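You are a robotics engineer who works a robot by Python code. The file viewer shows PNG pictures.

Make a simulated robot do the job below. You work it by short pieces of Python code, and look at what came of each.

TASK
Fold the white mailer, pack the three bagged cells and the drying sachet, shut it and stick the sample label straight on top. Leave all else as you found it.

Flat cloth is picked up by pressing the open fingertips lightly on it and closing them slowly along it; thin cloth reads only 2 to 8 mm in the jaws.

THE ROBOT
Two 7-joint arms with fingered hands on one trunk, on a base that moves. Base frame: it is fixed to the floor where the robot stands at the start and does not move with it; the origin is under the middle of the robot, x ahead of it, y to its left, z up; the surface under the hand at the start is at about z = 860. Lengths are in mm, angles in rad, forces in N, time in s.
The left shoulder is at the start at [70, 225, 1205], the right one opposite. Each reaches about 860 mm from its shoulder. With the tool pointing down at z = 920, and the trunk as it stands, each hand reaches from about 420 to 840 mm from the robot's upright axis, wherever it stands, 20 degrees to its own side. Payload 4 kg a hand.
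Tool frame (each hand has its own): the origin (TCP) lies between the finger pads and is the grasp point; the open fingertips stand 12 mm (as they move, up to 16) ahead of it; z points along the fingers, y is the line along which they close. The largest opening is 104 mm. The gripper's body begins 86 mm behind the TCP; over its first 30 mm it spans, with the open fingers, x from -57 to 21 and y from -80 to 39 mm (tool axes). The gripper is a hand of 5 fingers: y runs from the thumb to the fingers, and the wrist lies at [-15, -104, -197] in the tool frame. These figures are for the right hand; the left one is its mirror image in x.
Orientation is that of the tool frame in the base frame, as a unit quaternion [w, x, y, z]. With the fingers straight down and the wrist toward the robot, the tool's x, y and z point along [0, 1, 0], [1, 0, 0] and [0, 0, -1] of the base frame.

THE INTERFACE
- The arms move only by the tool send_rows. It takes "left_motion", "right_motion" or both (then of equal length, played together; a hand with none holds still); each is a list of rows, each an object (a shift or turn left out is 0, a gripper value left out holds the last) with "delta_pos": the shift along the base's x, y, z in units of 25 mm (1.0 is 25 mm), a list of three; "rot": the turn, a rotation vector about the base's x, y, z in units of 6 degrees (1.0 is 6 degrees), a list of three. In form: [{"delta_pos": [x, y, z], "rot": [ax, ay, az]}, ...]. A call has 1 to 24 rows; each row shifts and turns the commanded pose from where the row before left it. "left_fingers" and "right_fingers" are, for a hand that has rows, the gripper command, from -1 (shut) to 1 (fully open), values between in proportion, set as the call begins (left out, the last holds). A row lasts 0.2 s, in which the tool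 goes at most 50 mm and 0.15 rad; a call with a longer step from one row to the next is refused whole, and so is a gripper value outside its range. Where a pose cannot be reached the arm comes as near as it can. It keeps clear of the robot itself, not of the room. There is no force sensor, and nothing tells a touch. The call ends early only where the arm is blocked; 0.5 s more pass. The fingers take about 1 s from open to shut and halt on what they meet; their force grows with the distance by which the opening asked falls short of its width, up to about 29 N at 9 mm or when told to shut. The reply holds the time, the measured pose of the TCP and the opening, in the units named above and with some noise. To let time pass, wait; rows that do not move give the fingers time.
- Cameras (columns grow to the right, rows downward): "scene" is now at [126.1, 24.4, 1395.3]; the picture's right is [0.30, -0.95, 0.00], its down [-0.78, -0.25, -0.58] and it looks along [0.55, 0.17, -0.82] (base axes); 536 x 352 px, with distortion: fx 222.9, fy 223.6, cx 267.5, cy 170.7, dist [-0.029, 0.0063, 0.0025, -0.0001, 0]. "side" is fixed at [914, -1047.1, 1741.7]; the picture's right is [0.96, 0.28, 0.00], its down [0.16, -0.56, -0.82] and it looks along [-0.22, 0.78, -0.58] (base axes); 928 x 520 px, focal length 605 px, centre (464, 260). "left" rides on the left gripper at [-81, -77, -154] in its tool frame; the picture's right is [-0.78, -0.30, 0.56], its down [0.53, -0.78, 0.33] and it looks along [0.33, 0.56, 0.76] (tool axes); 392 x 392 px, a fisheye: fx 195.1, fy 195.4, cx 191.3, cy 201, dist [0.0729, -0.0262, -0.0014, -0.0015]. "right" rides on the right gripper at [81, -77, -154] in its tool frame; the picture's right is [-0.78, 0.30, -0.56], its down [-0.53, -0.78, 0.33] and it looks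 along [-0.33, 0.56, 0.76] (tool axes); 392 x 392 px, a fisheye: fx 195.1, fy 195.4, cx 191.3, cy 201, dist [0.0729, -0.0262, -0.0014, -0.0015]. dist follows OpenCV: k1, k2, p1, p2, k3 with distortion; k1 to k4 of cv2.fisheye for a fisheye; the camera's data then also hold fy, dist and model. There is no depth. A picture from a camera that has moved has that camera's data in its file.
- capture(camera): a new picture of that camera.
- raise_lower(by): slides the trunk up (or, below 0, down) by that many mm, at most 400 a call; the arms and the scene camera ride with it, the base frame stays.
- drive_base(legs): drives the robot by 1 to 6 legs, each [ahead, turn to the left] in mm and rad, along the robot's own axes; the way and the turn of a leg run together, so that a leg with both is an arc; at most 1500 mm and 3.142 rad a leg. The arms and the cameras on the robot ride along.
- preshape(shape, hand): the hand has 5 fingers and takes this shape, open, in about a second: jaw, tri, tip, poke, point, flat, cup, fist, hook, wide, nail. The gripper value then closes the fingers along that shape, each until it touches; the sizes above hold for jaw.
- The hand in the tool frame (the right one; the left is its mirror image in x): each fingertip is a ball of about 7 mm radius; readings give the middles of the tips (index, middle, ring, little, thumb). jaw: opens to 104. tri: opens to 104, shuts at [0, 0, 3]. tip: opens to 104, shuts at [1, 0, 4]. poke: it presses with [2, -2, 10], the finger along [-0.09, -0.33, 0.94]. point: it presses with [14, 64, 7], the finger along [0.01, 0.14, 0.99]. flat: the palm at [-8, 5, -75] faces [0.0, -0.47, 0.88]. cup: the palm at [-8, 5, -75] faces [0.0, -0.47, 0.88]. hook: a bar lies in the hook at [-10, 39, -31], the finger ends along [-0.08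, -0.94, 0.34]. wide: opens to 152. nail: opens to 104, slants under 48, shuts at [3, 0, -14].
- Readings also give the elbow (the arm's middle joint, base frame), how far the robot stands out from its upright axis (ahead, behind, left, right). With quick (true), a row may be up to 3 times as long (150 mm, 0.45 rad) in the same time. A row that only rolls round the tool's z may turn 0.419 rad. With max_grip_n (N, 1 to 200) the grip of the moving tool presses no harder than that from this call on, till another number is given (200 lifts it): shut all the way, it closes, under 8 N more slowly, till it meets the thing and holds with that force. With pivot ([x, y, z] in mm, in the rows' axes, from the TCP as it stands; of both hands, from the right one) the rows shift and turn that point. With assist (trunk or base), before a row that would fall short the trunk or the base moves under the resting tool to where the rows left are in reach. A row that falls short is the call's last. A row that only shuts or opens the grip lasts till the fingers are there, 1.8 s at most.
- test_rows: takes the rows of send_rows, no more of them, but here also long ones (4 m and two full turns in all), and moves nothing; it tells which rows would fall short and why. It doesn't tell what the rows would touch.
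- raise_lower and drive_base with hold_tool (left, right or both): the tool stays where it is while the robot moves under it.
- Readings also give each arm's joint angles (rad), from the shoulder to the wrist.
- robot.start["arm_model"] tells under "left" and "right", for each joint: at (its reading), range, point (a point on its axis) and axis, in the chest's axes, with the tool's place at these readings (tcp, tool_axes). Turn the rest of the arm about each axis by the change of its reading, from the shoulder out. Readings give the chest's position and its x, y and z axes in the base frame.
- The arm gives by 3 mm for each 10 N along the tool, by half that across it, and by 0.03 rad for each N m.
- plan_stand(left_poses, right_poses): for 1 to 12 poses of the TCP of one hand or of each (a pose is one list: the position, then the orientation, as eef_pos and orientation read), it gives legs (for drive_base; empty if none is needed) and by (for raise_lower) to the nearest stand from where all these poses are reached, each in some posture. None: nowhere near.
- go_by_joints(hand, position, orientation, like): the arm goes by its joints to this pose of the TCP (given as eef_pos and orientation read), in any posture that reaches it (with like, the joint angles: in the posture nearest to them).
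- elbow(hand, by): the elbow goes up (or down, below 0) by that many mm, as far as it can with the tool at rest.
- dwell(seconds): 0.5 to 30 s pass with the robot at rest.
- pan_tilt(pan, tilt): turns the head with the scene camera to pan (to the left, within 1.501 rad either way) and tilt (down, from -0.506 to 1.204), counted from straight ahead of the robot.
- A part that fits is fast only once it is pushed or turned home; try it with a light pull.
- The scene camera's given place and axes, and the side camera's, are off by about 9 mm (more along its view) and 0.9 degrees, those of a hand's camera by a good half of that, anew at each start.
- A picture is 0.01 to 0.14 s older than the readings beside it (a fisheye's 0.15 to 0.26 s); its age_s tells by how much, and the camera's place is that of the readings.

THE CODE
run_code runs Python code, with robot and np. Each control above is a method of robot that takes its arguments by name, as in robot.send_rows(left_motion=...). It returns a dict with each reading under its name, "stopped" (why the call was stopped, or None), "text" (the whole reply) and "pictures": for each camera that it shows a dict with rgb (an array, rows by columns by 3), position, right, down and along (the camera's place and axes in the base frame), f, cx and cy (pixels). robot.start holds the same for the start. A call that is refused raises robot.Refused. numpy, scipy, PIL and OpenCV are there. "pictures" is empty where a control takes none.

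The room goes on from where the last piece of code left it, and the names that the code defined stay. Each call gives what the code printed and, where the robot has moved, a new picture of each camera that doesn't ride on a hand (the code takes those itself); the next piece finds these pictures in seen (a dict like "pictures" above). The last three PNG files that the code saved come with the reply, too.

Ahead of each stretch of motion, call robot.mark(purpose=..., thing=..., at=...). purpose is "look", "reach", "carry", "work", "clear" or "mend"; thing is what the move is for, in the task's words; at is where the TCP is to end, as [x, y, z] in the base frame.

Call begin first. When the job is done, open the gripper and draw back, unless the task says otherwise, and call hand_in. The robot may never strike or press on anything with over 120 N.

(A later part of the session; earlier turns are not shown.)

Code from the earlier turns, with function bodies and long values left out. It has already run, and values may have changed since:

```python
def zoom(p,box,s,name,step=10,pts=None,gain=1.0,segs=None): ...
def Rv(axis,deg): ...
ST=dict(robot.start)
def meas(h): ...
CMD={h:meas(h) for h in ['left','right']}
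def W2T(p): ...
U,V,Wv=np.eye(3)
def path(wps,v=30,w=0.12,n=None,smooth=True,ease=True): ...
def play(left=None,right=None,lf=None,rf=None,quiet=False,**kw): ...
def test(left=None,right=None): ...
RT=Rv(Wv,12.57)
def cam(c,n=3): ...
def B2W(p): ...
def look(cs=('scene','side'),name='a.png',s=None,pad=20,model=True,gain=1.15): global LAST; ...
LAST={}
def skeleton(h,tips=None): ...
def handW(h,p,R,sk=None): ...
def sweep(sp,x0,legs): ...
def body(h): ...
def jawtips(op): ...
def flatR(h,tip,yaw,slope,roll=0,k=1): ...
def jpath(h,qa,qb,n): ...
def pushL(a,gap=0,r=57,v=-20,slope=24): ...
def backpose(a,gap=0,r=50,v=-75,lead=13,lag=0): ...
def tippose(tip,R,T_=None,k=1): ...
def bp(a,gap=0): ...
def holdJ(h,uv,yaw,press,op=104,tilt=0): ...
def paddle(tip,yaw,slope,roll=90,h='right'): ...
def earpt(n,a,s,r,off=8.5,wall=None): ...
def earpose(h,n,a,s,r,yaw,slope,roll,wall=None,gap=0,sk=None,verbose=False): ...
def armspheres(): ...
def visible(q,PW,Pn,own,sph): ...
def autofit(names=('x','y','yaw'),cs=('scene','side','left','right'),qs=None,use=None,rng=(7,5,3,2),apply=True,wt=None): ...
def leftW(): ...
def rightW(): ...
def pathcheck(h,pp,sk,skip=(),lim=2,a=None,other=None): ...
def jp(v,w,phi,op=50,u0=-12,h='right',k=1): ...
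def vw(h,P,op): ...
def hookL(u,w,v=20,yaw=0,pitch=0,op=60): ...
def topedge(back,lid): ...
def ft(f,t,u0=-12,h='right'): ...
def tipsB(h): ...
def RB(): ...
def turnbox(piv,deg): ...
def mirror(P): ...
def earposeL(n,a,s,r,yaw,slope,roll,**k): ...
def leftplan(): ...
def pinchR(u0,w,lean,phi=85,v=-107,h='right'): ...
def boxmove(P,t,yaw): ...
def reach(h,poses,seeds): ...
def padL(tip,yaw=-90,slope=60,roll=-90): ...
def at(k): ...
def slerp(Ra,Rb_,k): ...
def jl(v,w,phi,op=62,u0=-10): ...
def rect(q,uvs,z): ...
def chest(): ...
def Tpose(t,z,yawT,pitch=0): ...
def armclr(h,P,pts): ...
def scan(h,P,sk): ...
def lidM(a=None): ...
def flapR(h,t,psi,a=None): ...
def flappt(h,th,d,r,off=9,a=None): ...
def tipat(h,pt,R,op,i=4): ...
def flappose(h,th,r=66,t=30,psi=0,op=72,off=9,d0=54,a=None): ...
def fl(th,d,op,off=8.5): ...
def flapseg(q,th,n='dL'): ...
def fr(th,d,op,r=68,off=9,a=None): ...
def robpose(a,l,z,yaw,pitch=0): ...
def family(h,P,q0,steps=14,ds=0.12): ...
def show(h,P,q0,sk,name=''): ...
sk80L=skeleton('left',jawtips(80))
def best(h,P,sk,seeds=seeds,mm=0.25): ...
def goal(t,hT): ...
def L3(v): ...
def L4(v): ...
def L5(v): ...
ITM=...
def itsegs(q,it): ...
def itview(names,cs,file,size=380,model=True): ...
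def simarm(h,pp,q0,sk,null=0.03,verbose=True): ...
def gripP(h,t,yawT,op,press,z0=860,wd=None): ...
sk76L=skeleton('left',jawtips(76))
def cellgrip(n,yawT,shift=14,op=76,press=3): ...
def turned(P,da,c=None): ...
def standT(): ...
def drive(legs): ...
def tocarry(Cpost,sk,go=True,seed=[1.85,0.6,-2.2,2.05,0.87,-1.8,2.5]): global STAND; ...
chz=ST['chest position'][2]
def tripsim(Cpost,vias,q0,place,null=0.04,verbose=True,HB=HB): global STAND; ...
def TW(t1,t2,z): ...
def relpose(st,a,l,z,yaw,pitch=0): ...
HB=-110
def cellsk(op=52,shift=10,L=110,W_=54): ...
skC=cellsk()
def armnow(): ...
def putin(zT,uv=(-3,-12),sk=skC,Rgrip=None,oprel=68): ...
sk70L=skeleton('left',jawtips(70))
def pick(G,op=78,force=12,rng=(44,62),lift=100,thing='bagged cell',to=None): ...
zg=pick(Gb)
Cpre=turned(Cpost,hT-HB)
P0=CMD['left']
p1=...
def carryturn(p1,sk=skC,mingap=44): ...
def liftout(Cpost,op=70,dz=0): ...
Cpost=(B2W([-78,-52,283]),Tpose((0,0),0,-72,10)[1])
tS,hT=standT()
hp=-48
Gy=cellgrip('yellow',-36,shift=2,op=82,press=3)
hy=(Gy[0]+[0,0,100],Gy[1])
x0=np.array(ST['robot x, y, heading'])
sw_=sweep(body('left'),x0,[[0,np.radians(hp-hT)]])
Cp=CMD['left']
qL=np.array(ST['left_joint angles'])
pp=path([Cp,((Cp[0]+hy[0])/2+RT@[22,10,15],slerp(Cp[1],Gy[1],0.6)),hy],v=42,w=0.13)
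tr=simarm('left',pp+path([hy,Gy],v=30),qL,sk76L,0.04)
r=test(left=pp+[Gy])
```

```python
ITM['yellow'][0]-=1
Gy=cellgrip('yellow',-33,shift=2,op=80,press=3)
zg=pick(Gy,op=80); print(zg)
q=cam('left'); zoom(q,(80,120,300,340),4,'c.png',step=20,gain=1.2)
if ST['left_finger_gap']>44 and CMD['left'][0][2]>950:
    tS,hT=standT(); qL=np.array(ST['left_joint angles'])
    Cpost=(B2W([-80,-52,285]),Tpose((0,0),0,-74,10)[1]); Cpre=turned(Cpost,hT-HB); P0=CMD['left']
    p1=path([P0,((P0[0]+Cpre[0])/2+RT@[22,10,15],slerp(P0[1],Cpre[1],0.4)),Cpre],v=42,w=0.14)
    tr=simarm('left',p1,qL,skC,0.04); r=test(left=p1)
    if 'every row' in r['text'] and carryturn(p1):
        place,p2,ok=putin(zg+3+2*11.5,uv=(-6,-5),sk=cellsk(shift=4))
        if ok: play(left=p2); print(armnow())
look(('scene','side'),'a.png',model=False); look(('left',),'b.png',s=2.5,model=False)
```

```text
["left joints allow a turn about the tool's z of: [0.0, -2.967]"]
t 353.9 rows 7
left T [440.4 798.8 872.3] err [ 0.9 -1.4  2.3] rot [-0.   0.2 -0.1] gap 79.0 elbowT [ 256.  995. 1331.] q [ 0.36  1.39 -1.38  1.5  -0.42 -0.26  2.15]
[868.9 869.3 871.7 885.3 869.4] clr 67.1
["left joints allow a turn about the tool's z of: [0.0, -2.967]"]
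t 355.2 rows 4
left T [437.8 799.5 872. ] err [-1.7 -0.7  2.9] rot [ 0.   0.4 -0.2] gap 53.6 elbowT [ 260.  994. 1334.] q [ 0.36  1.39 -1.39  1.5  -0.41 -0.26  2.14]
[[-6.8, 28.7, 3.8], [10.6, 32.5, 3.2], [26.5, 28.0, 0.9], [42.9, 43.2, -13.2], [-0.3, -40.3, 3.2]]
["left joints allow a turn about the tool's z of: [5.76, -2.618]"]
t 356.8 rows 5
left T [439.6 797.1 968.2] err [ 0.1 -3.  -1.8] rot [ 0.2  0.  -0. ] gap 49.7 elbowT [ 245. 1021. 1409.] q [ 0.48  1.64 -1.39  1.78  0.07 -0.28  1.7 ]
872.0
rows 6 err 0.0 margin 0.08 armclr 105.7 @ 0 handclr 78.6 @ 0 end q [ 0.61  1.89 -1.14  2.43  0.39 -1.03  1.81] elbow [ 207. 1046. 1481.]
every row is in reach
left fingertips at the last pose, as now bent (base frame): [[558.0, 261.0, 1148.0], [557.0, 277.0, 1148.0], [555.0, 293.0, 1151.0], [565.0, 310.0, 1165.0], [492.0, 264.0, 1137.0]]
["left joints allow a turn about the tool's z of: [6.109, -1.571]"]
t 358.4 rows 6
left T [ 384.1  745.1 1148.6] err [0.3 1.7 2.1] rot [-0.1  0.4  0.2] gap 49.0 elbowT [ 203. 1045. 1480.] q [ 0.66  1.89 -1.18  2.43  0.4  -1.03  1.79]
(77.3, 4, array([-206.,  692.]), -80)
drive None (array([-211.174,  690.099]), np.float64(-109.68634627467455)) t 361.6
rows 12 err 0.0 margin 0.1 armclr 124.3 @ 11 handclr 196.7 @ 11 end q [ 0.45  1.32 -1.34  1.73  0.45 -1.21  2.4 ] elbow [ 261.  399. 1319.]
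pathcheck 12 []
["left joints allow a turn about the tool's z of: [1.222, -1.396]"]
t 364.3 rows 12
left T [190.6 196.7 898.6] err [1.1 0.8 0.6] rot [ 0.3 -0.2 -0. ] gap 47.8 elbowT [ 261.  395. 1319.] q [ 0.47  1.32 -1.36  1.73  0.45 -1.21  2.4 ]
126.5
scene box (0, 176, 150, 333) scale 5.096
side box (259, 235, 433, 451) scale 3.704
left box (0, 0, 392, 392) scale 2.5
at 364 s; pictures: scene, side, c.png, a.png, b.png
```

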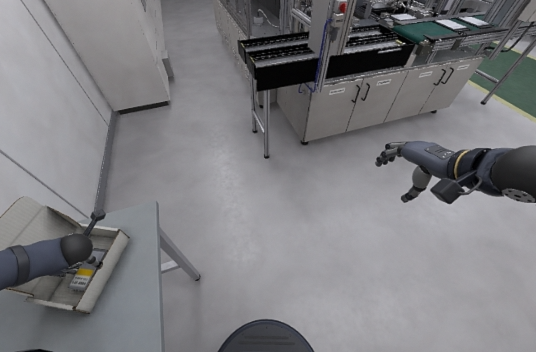

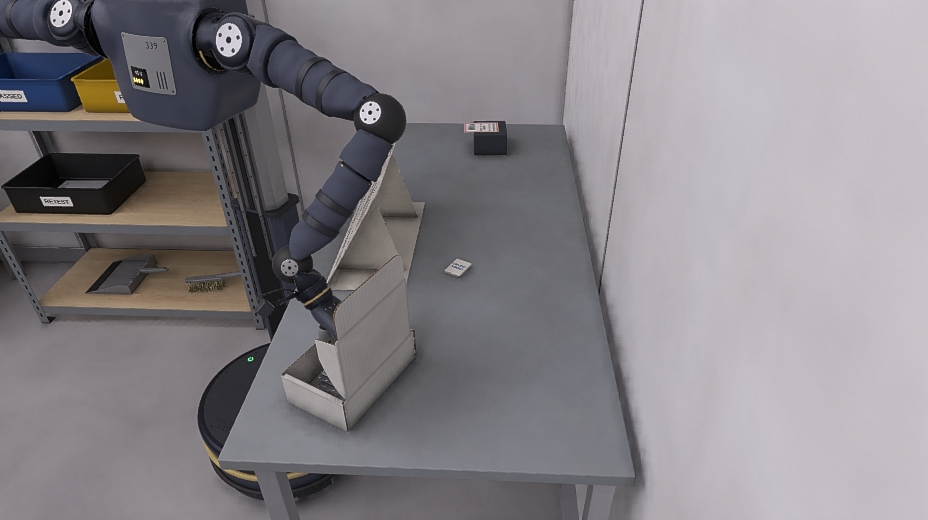

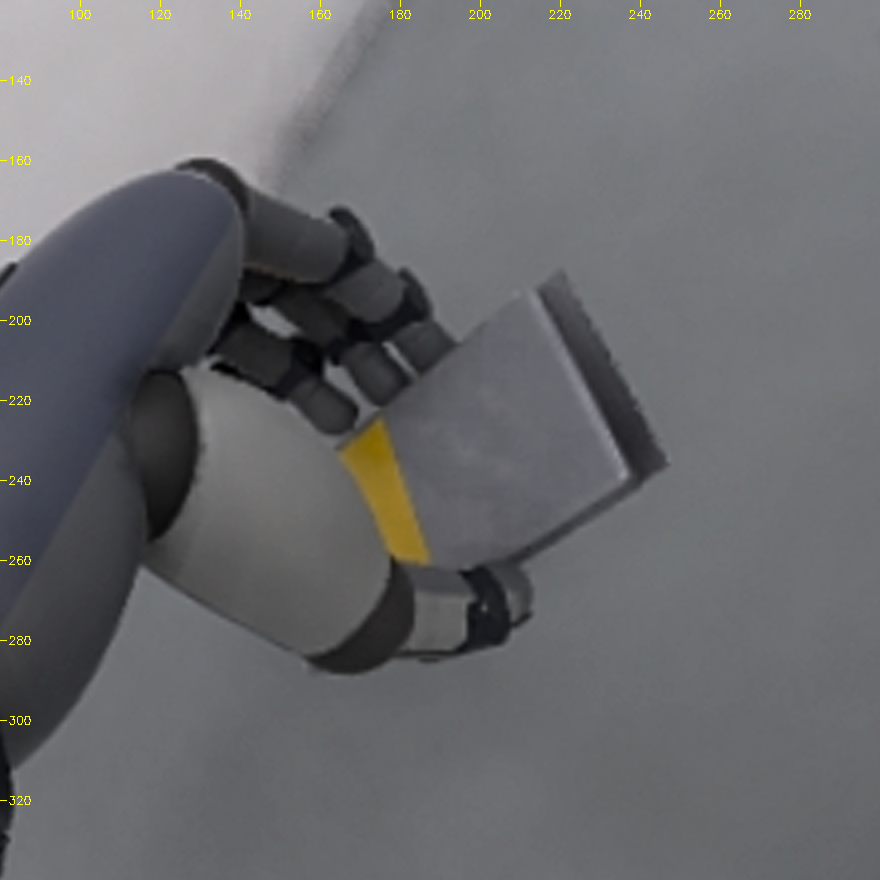

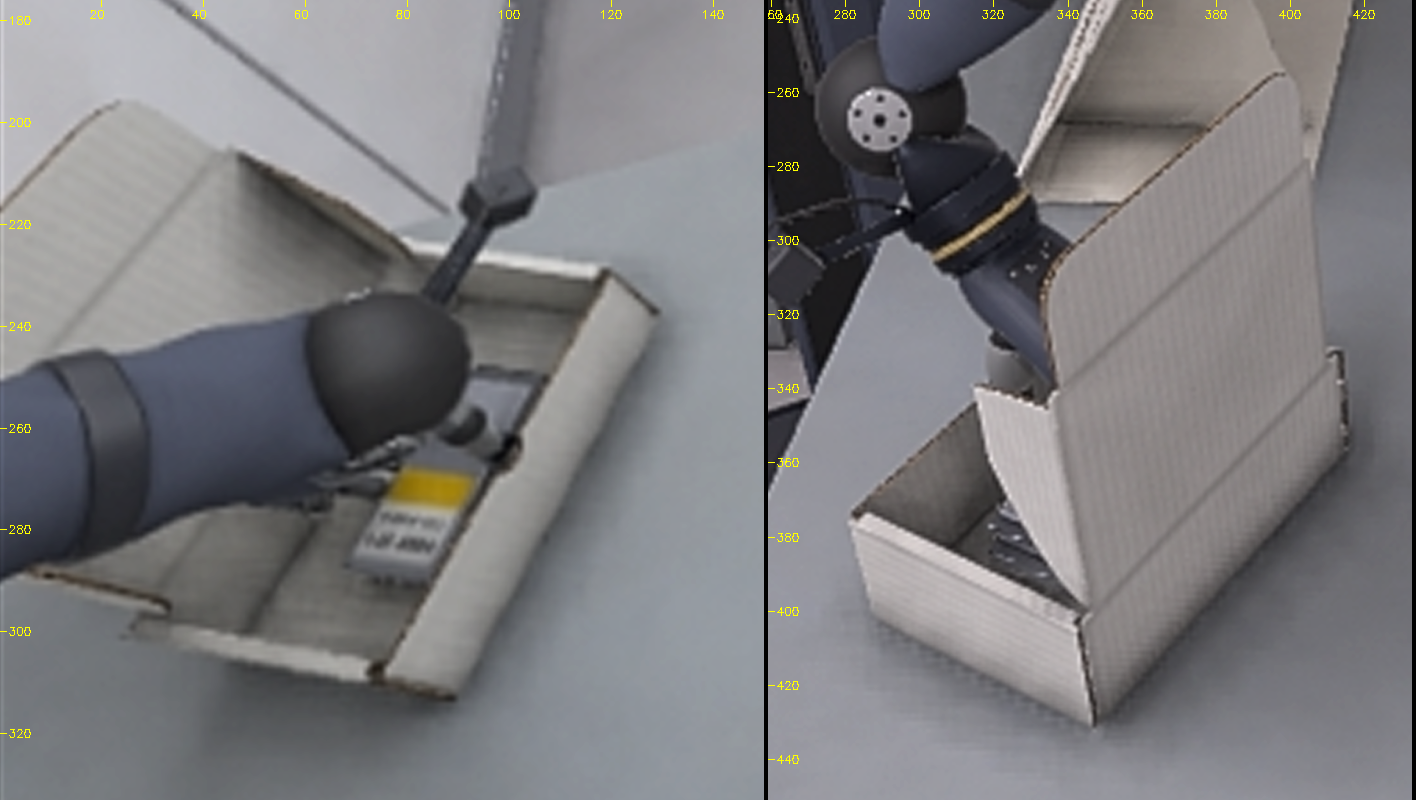

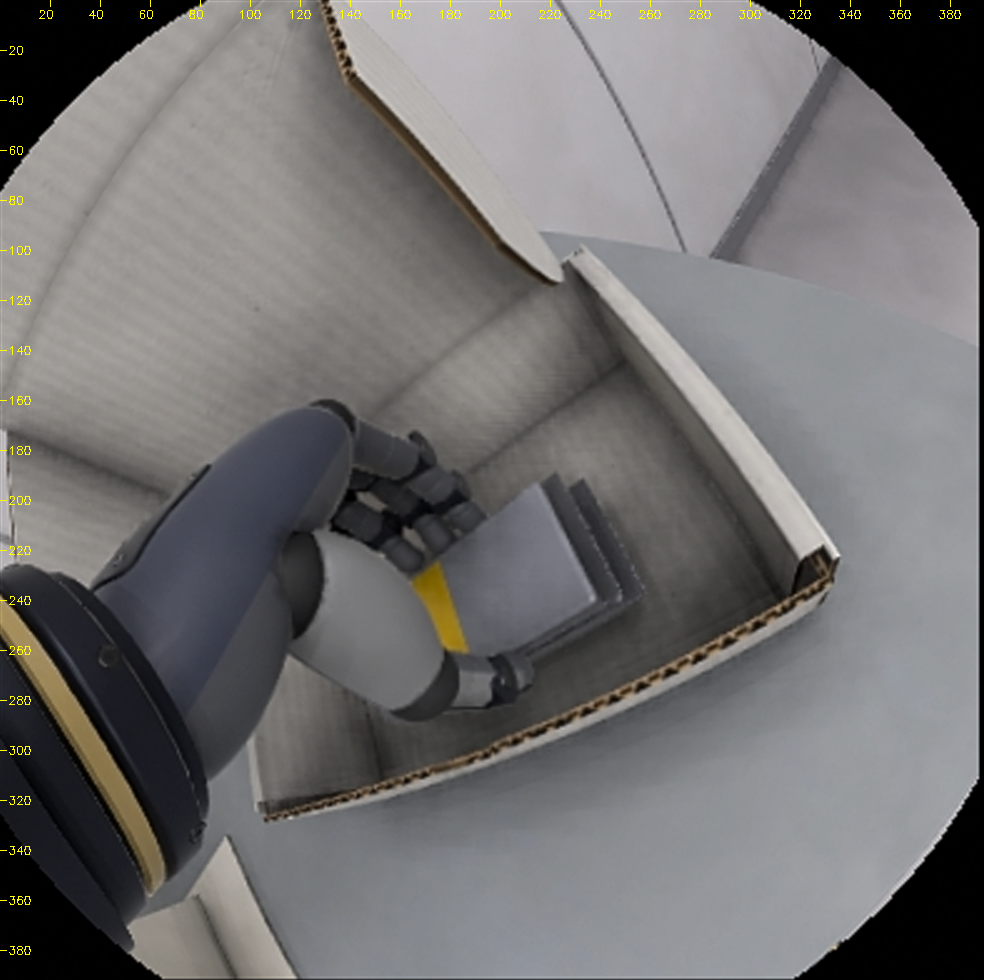

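```python
play(left=[(CMD['left'][0]-[0,0,1.2],CMD['left'][1])],quiet=False)
Cpost=(B2W([-78,-40,283]),Tpose((0,0),0,-85,10)[1])
liftout(Cpost,dz=0)
look(('left',),'b.png',s=2.5,model=False)
tS,hT=standT(); qL=np.array(ST['left_joint angles'])
def sachgrip(yw,op):
    t1,t2,a,L,W_,H=ITM['sachet']; return gripP('left',(t1,t2),yw,op,3,wd=op-22)
for hp in (-110,-95,-80,-68):
  for yw,op in ((-117.5,82),(-27.5,66),(-45,72)):
    Gs=sachgrip(yw,op); hs_=(Gs[0]+[0,0,100],Gs[1])
    Cp=turned(CMD['left'],hp-hT); STAND=(tS[0],tS[1],hp,chz); m_=(Cp[0]+hs_[0])/2; m_[2]=1150 if hp<-90 else 1090
    pp=path([Cp,(m_+RT@[45,0,0],slerp(Cp[1],Gs[1],0.6)),hs_,Gs],v=42,w=0.13)
    print(hp,yw,W2T(Cp[0]).round(),end=' '); simarm('left',pp,qL,sk76L,0.04)
STAND=None
```

```text
["left joints allow a turn about the tool's z of: [1.222, -1.396]"]
t 364.7 rows 1
left T [190.5 197.4 899.2] err [1.  1.4 2.4] rot [ 0.3 -0.3 -0.1] gap 47.8 elbowT [ 260.  397. 1317.] q [ 0.47  1.32 -1.36  1.73  0.45 -1.21  2.4 ]
pathcheck 14 []
rows 14 err 0.0 margin 0.1 armclr 124.1 @ 1 handclr 196.5 @ 0 end q [ 0.57  2.   -1.21  2.41  0.25 -0.74  1.79] elbow [ 289.  502. 1513.]
["left joints allow a turn about the tool's z of: [5.934, -1.745]"]
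t 368.8 rows 14
left T [ 109.5  197.1 1144.1] err [ 0.   0.9 -0.4] rot [ 0.1 -0.2 -0. ] gap 69.9 elbowT [ 293.  505. 1512.] q [ 0.6   2.   -1.23  2.41  0.27 -0.74  1.76]
clr 218.2
left box (0, 0, 392, 392) scale 2.5
-110 -117.5 [ 106.  194. 1145.] rows 17 err 54.1 margin 0.03 armclr 80.3 @ 16 handclr 82.5 @ 16 end q [ 1.94  2.54 -2.54  0.97 -0.59  1.01  0.94] elbow [ 244.  707. 1293.]
-110 -27.5 [ 106.  194. 1145.] rows 17 err 233.2 margin 0.03 armclr 22.4 @ 16 handclr 21.3 @ 13 end q [ 1.68  2.54 -2.54  1.71 -0.42 -0.45  2.22] elbow [ 251.  726. 1357.]
-110 -45 [ 106.  194. 1145.] rows 17 err 235.0 margin 0.03 armclr 38.2 @ 16 handclr 14.9 @ 13 end q [ 1.69  2.54 -2.54  1.62 -0.98 -0.22  2.49] elbow [ 251.  725. 1356.]
-95 -117.5 [ 224.  293. 1145.] rows 14 err 45.7 margin 0.03 armclr 66.9 @ 13 handclr 82.5 @ 13 end q [ 2.08  2.45 -2.54  1.19 -0.92  0.94  1.21] elbow [ 243.  789. 1268.]
-95 -27.5 [ 224.  293. 1145.] rows 14 err 134.3 margin 0.03 armclr 10.0 @ 13 handclr 21.3 @ 10 end q [ 1.93  2.54 -2.54  1.77 -0.06 -0.55  1.59] elbow [ 224.  825. 1296.]
-95 -45 [ 224.  293. 1145.] rows 14 err 118.6 margin 0.03 armclr 25.2 @ 13 handclr 14.8 @ 10 end q [ 1.87  2.54 -2.54  1.69 -0.09 -0.26  1.44] elbow [ 225.  831. 1310.]
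-80 -117.5 [ 312.  419. 1145.] rows 12 err 0.0 margin 0.15 armclr 149.9 @ 11 handclr 77.4 @ 0 end q [ 0.89  1.46 -2.34  1.28  0.68  0.72  0.39] elbow [ 349.  688. 1361.]
-80 -27.5 [ 312.  419. 1145.] rows 10 err 0.0 margin 0.14 armclr 34.7 @ 7 handclr 21.3 @ 6 end q [ 0.66  1.5  -2.03  1.79 -0.27 -0.83  2.7 ] elbow [ 348.  699. 1364.]
-80 -45 [ 312.  419. 1145.] rows 10 err 0.1 margin 0.12 armclr 56.4 @ 7 handclr 14.9 @ 6 end q [ 0.96  1.51 -2.41  1.73 -0.62 -0.71  2.78] elbow [ 349.  699. 1372.]
-68 -117.5 [ 357.  534. 1145.] rows 14 err 0.0 margin 0.15 armclr 129.9 @ 13 handclr 82.5 @ 13 end q [ 0.12  1.34 -1.03  1.27 -0.38  0.61  1.12] elbow [ 326.  809. 1313.]
-68 -27.5 [ 357.  534. 1145.] rows 9 err 0.0 margin 0.17 armclr 35.0 @ 6 handclr 21.3 @ 5 end q [ 0.4   1.37 -1.48  1.77 -0.07 -0.8   2.21] elbow [ 333.  797. 1326.]
-68 -45 [ 357.  534. 1145.] rows 9 err 0.0 margin 0.18 armclr 56.7 @ 6 handclr 14.9 @ 5 end q [ 0.47  1.42 -1.6   1.72 -0.32 -0.58  2.22] elbow [ 335.  801. 1340.]
at 369 s; pictures: scene, side, b.png
```

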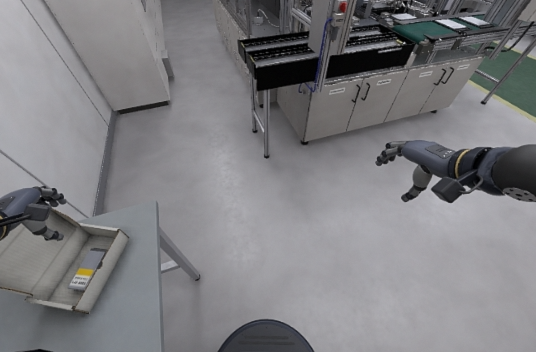

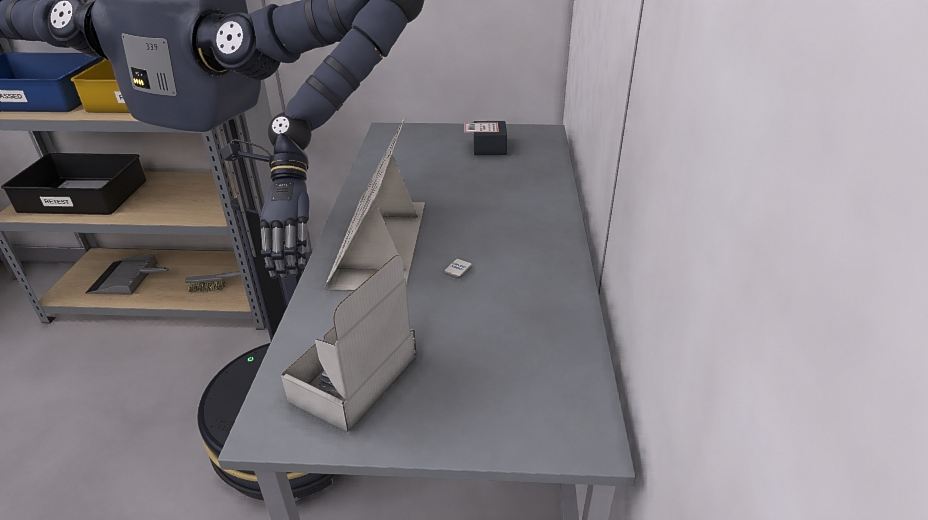

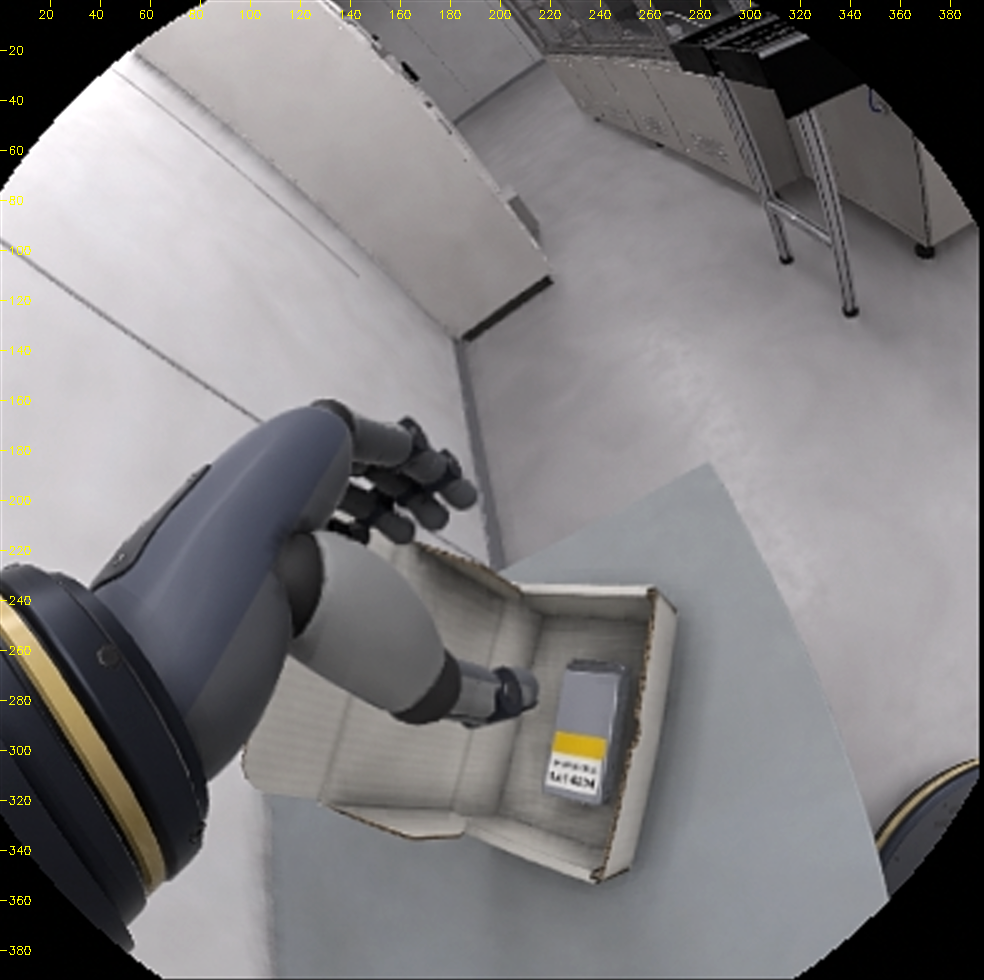

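```python
hp=-71; Gs=sachgrip(-117.5,82); hs_=(Gs[0]+[0,0,90],Gs[1])
robot.mark(purpose='reach',thing='drying sachet',at=[float(x) for x in Gs[0]])
x0=np.array(ST['robot x, y, heading']); sw_=sweep(body('left'),x0,[[0,np.radians(hp-hT)]]); print(sw_)
if sw_[0]>45: drive([[0,np.radians(hp-hT)]])
Cp=CMD['left']; qL=np.array(ST['left_joint angles']); m_=(Cp[0]+hs_[0])/2; m_[2]=1075
pp=path([Cp,(m_+RT@[28,0,0],slerp(Cp[1],Gs[1],0.6)),hs_],v=42,w=0.14)
tr=simarm('left',pp+path([hs_,Gs],v=30),qL,sk80L,0.04); print(np.array([x[0] for x in tr]).round(2)); r=test(left=pp+[Gs])
if 'every row' in r['text'] and min(armclr('left',P,x[3]) for P,x in zip(pp,tr))>55:
    play(left=pp,lf=2*82/104-1); print(armnow())
    itview(['sachet'],('left','side'),'a.png',size=500); zoom(LAST['left'],(0,0,392,392),2.5,'b.png',step=20);
    simarm('left',path([hs_,Gs],v=30),np.array(ST['left_joint angles']),sk80L,0.04)
```

```text
(65.1, 4, array([-211.,  690.]), -81)
drive None (array([-205.163,  693.165]), np.float64(-71.29817400090937)) t 371.2
rows 14 err 0.0 margin 0.14 armclr 144.1 @ 13 handclr 81.7 @ 13 end q [ 0.43  1.41 -1.55  1.29  0.06  0.58  0.81] elbow [ 343.  770. 1340.]
[[ 0.6   2.03 -1.24  2.37  0.26 -0.62  1.72]
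 [ 0.57  2.06 -1.26  2.29  0.22 -0.42  1.65]
 [ 0.55  2.05 -1.29  2.19  0.17 -0.23  1.58]
 [ 0.54  2.03 -1.32  2.1   0.11 -0.07  1.52]
 [ 0.54  1.99 -1.35  2.    0.04  0.08  1.46]
 [ 0.53  1.94 -1.37  1.91 -0.01  0.22  1.39]
 [ 0.54  1.88 -1.41  1.82 -0.06  0.34  1.31]
 [ 0.54  1.79 -1.46  1.72 -0.1   0.44  1.21]
 [ 0.54  1.7  -1.5   1.61 -0.13  0.52  1.1 ]
 [ 0.52  1.65 -1.52  1.55 -0.14  0.56  1.04]
 [ 0.51  1.61 -1.53  1.52 -0.11  0.56  1.  ]
 [ 0.49  1.53 -1.55  1.43 -0.03  0.56  0.92]
 [ 0.46  1.45 -1.56  1.34  0.03  0.57  0.84]
 [ 0.43  1.41 -1.55  1.29  0.06  0.58  0.81]]
every row is in reach
left fingertips at the last pose, as now bent (base frame): [[543.0, 59.0, 865.0], [559.0, 54.0, 865.0], [575.0, 50.0, 869.0], [590.0, 44.0, 882.0], [571.0, 139.0, 865.0]]
["left joints allow a turn about the tool's z of: [4.189, -0.524]"]
t 373.8 rows 10
left T [378.2 573.4 958.1] err [-0.3  0.1 -1.8] rot [ 0.  -0.1 -0. ] gap 81.8 elbowT [ 340.  803. 1411.] q [ 0.51  1.65 -1.51  1.56 -0.13  0.56  1.03]
100.4
rows 4 err 0.0 margin 0.95 armclr 144.1 @ 3 handclr 81.7 @ 3 end q [ 0.42  1.41 -1.54  1.29  0.06  0.58  0.81] elbow [ 343.  769. 1340.]
at 374 s; pictures: scene, side, a.png, b.png
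```

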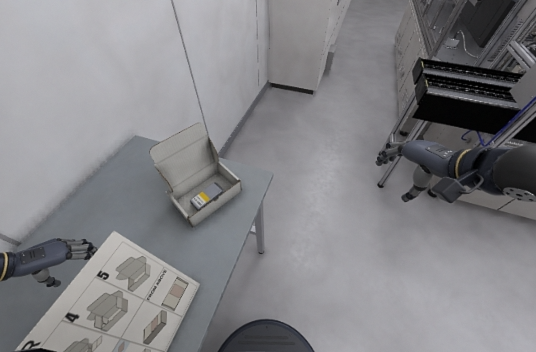

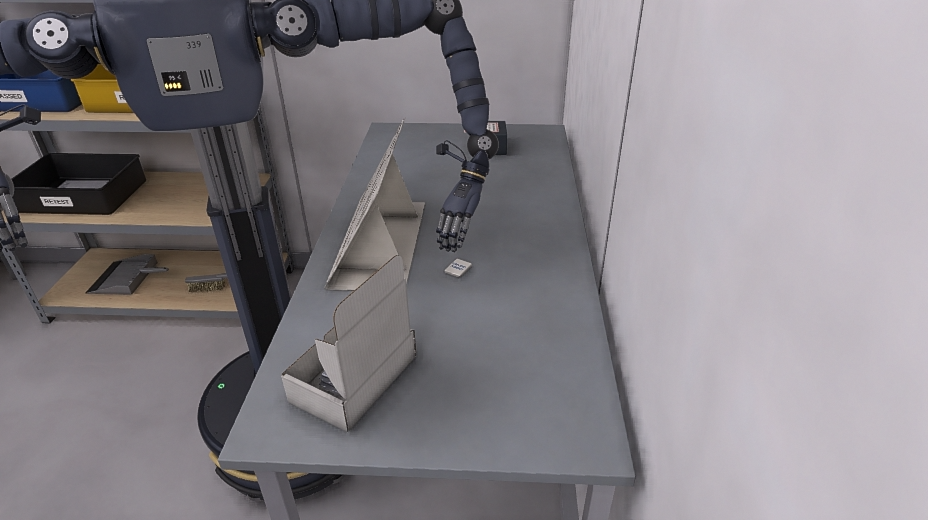

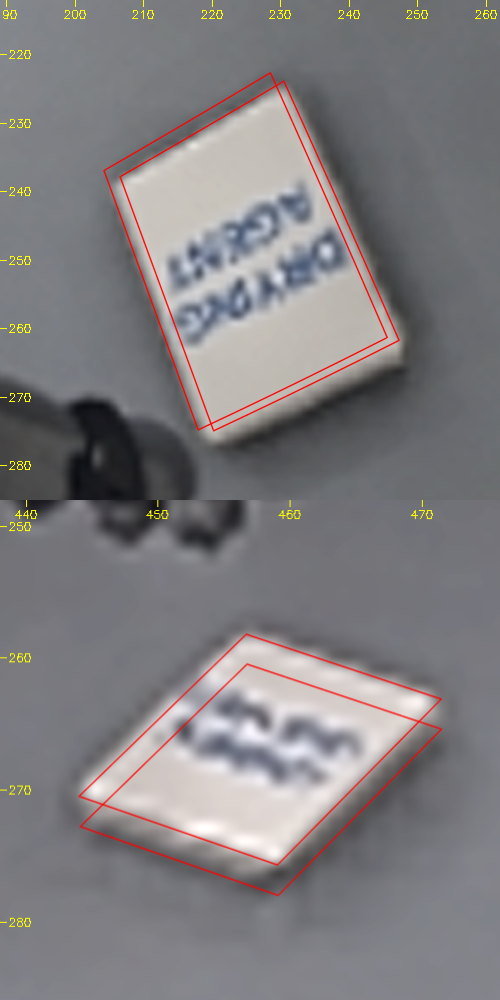

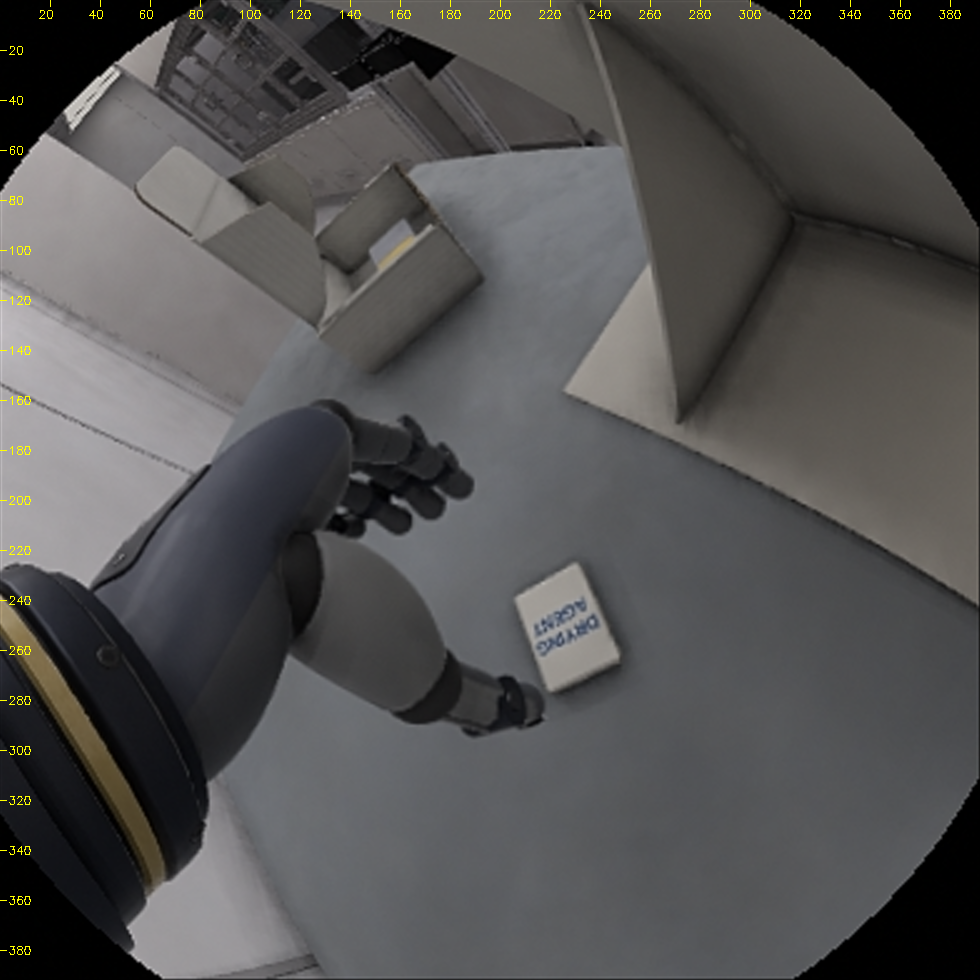

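```python
ITM['sachet'][0]+=0.5; ITM['sachet'][1]+=3
Gs=sachgrip(-117.5,82)
zg=pick(Gs,op=82,force=9,rng=(50,68),lift=80,thing='drying sachet'); print(zg)
q=cam('left'); zoom(q,(80,120,300,340),4,'c.png',step=20,gain=1.2);
```

```text
["left joints allow a turn about the tool's z of: [4.189, -0.349]"]
t 375.4 rows 6
left T [379.8 575.7 871. ] err [ 0.9 -0.6  1.1] rot [ 0.  -0.1  0.1] gap 81.8 elbowT [ 343.  772. 1339.] q [ 0.43  1.42 -1.55  1.29  0.07  0.59  0.8 ]
[867.4 867.8 871.4 887.4 868. ] clr 82.9
["left joints allow a turn about the tool's z of: [4.189, -0.349]"]
t 376.7 rows 4
left T [380.  575.6 871.2] err [ 1.  -0.7  0.5] rot [ 0.1 -0.3 -0. ] gap 56.5 elbowT [ 343.  772. 1339.] q [ 0.43  1.42 -1.55  1.29  0.06  0.58  0.81]
[[-6.0, 30.7, 4.4], [10.7, 33.8, 4.4], [26.5, 29.9, -0.3], [42.4, 30.7, -12.6], [0.1, -42.1, 2.4]]
["left joints allow a turn about the tool's z of: [4.189, -0.349]"]
t 378.3 rows 5
left T [378.2 576.4 948.6] err [-0.7  0.1 -1.3] rot [ 0.  -0.1  0.1] gap 49.5 elbowT [ 337.  801. 1408.] q [ 0.49  1.63 -1.51  1.53 -0.1   0.56  0.99]
871.2
at 378 s; pictures: scene, side, c.png
```

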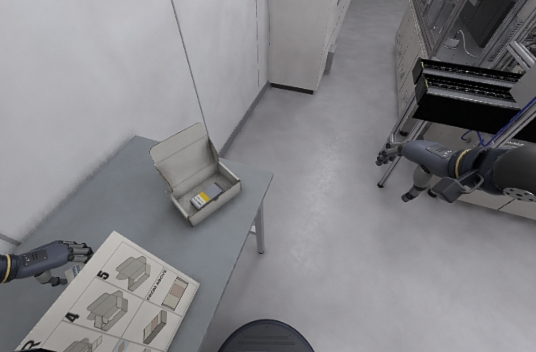

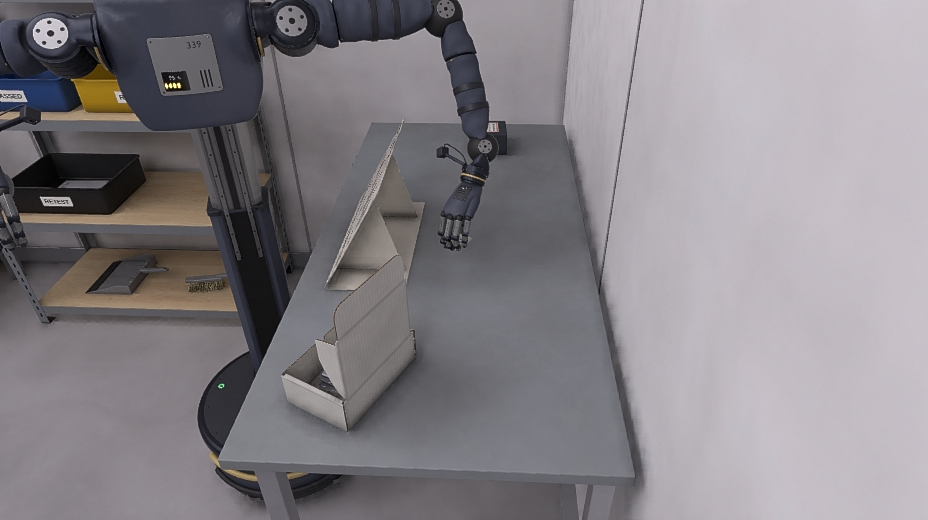

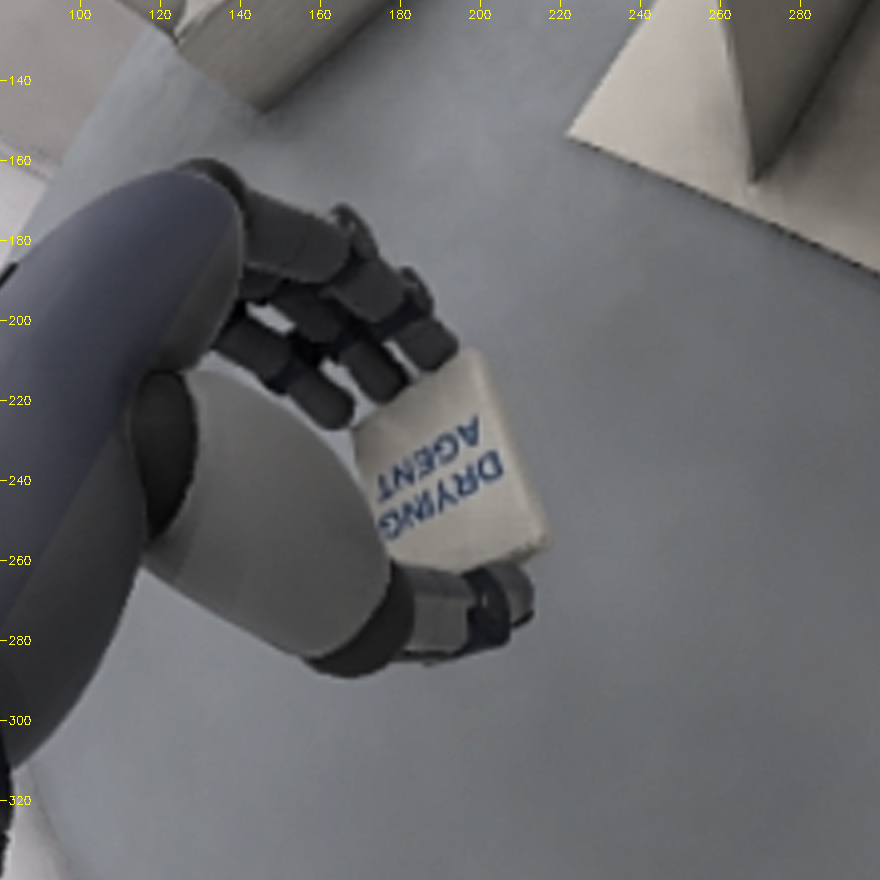

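```python
tS,hT=standT(); qL=np.array(ST['left_joint angles']); skS=cellsk(op=56,shift=4,L=44,W_=60)
Cpost=(B2W([-80,-42,285]),Tpose((0,0),0,-88,8)[1]); Cpre=turned(Cpost,hT-HB); P0=CMD['left']
p1=path([P0,((P0[0]+Cpre[0])/2+RT@[28,0,15],slerp(P0[1],Cpre[1],0.4)),Cpre],v=36,w=0.13)
tr=simarm('left',p1,qL,skS,0.04); r=test(left=p1)
if 'every row' in r['text'] and carryturn(p1,skS,44):
    q=cam('left'); zoom(q,(80,120,300,340),4,'c.png',step=20,gain=1.2)
    place,p2,ok=putin(zg+3+3*12+0.5,uv=(-4,0),sk=skS)
    if ok: play(left=p2); print(armnow())
look(('scene','side'),'a.png',model=False); look(('left',),'b.png',s=2.5,model=False)
```

```text
rows 11 err 0.0 margin 0.13 armclr 163.5 @ 10 handclr 92.9 @ 1 end q [ 0.55  2.03 -1.16  2.38  0.35 -0.66  1.7 ] elbow [ 297.  851. 1519.]
every row is in reach
left fingertips at the last pose, as now bent (base frame): [[568.0, -4.0, 1146.0], [578.0, 9.0, 1146.0], [587.0, 22.0, 1150.0], [593.0, 38.0, 1161.0], [518.0, 40.0, 1138.0]]
["left joints allow a turn about the tool's z of: [6.283, -1.92]"]
t 380.9 rows 11
left T [ 349.9  498.7 1145.6] err [ 0.7  0.1 -0.9] rot [-0.2 -0.  -0. ] gap 49.3 elbowT [ 298.  839. 1532.] q [ 0.45  2.05 -1.1   2.38  0.29 -0.64  1.79]
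(76.1, 4, array([-205.,  693.]), -82)
drive None (array([-206.748,  690.649]), np.float64(-109.68634627467455)) t 383.2
rows 14 err 0.0 margin 0.12 armclr 124.0 @ 13 handclr 194.2 @ 13 end q [ 0.35  1.36 -1.21  1.78  0.45 -1.23  2.37] elbow [ 269.  408. 1325.]
pathcheck 14 []
["left joints allow a turn about the tool's z of: [1.222, -1.396]"]
t 386.3 rows 14
left T [193.5 199.7 910.3] err [-0.   0.1 -0.4] rot [ 0.2 -0.  -0. ] gap 49.1 elbowT [ 268.  409. 1324.] q [ 0.34  1.35 -1.2   1.78  0.45 -1.23  2.37]
123.0
scene box (0, 175, 150, 332) scale 5.096
side box (259, 235, 433, 451) scale 3.704
left box (0, 0, 392, 392) scale 2.5
at 386 s; pictures: scene, side, c.png, a.png, b.png
```

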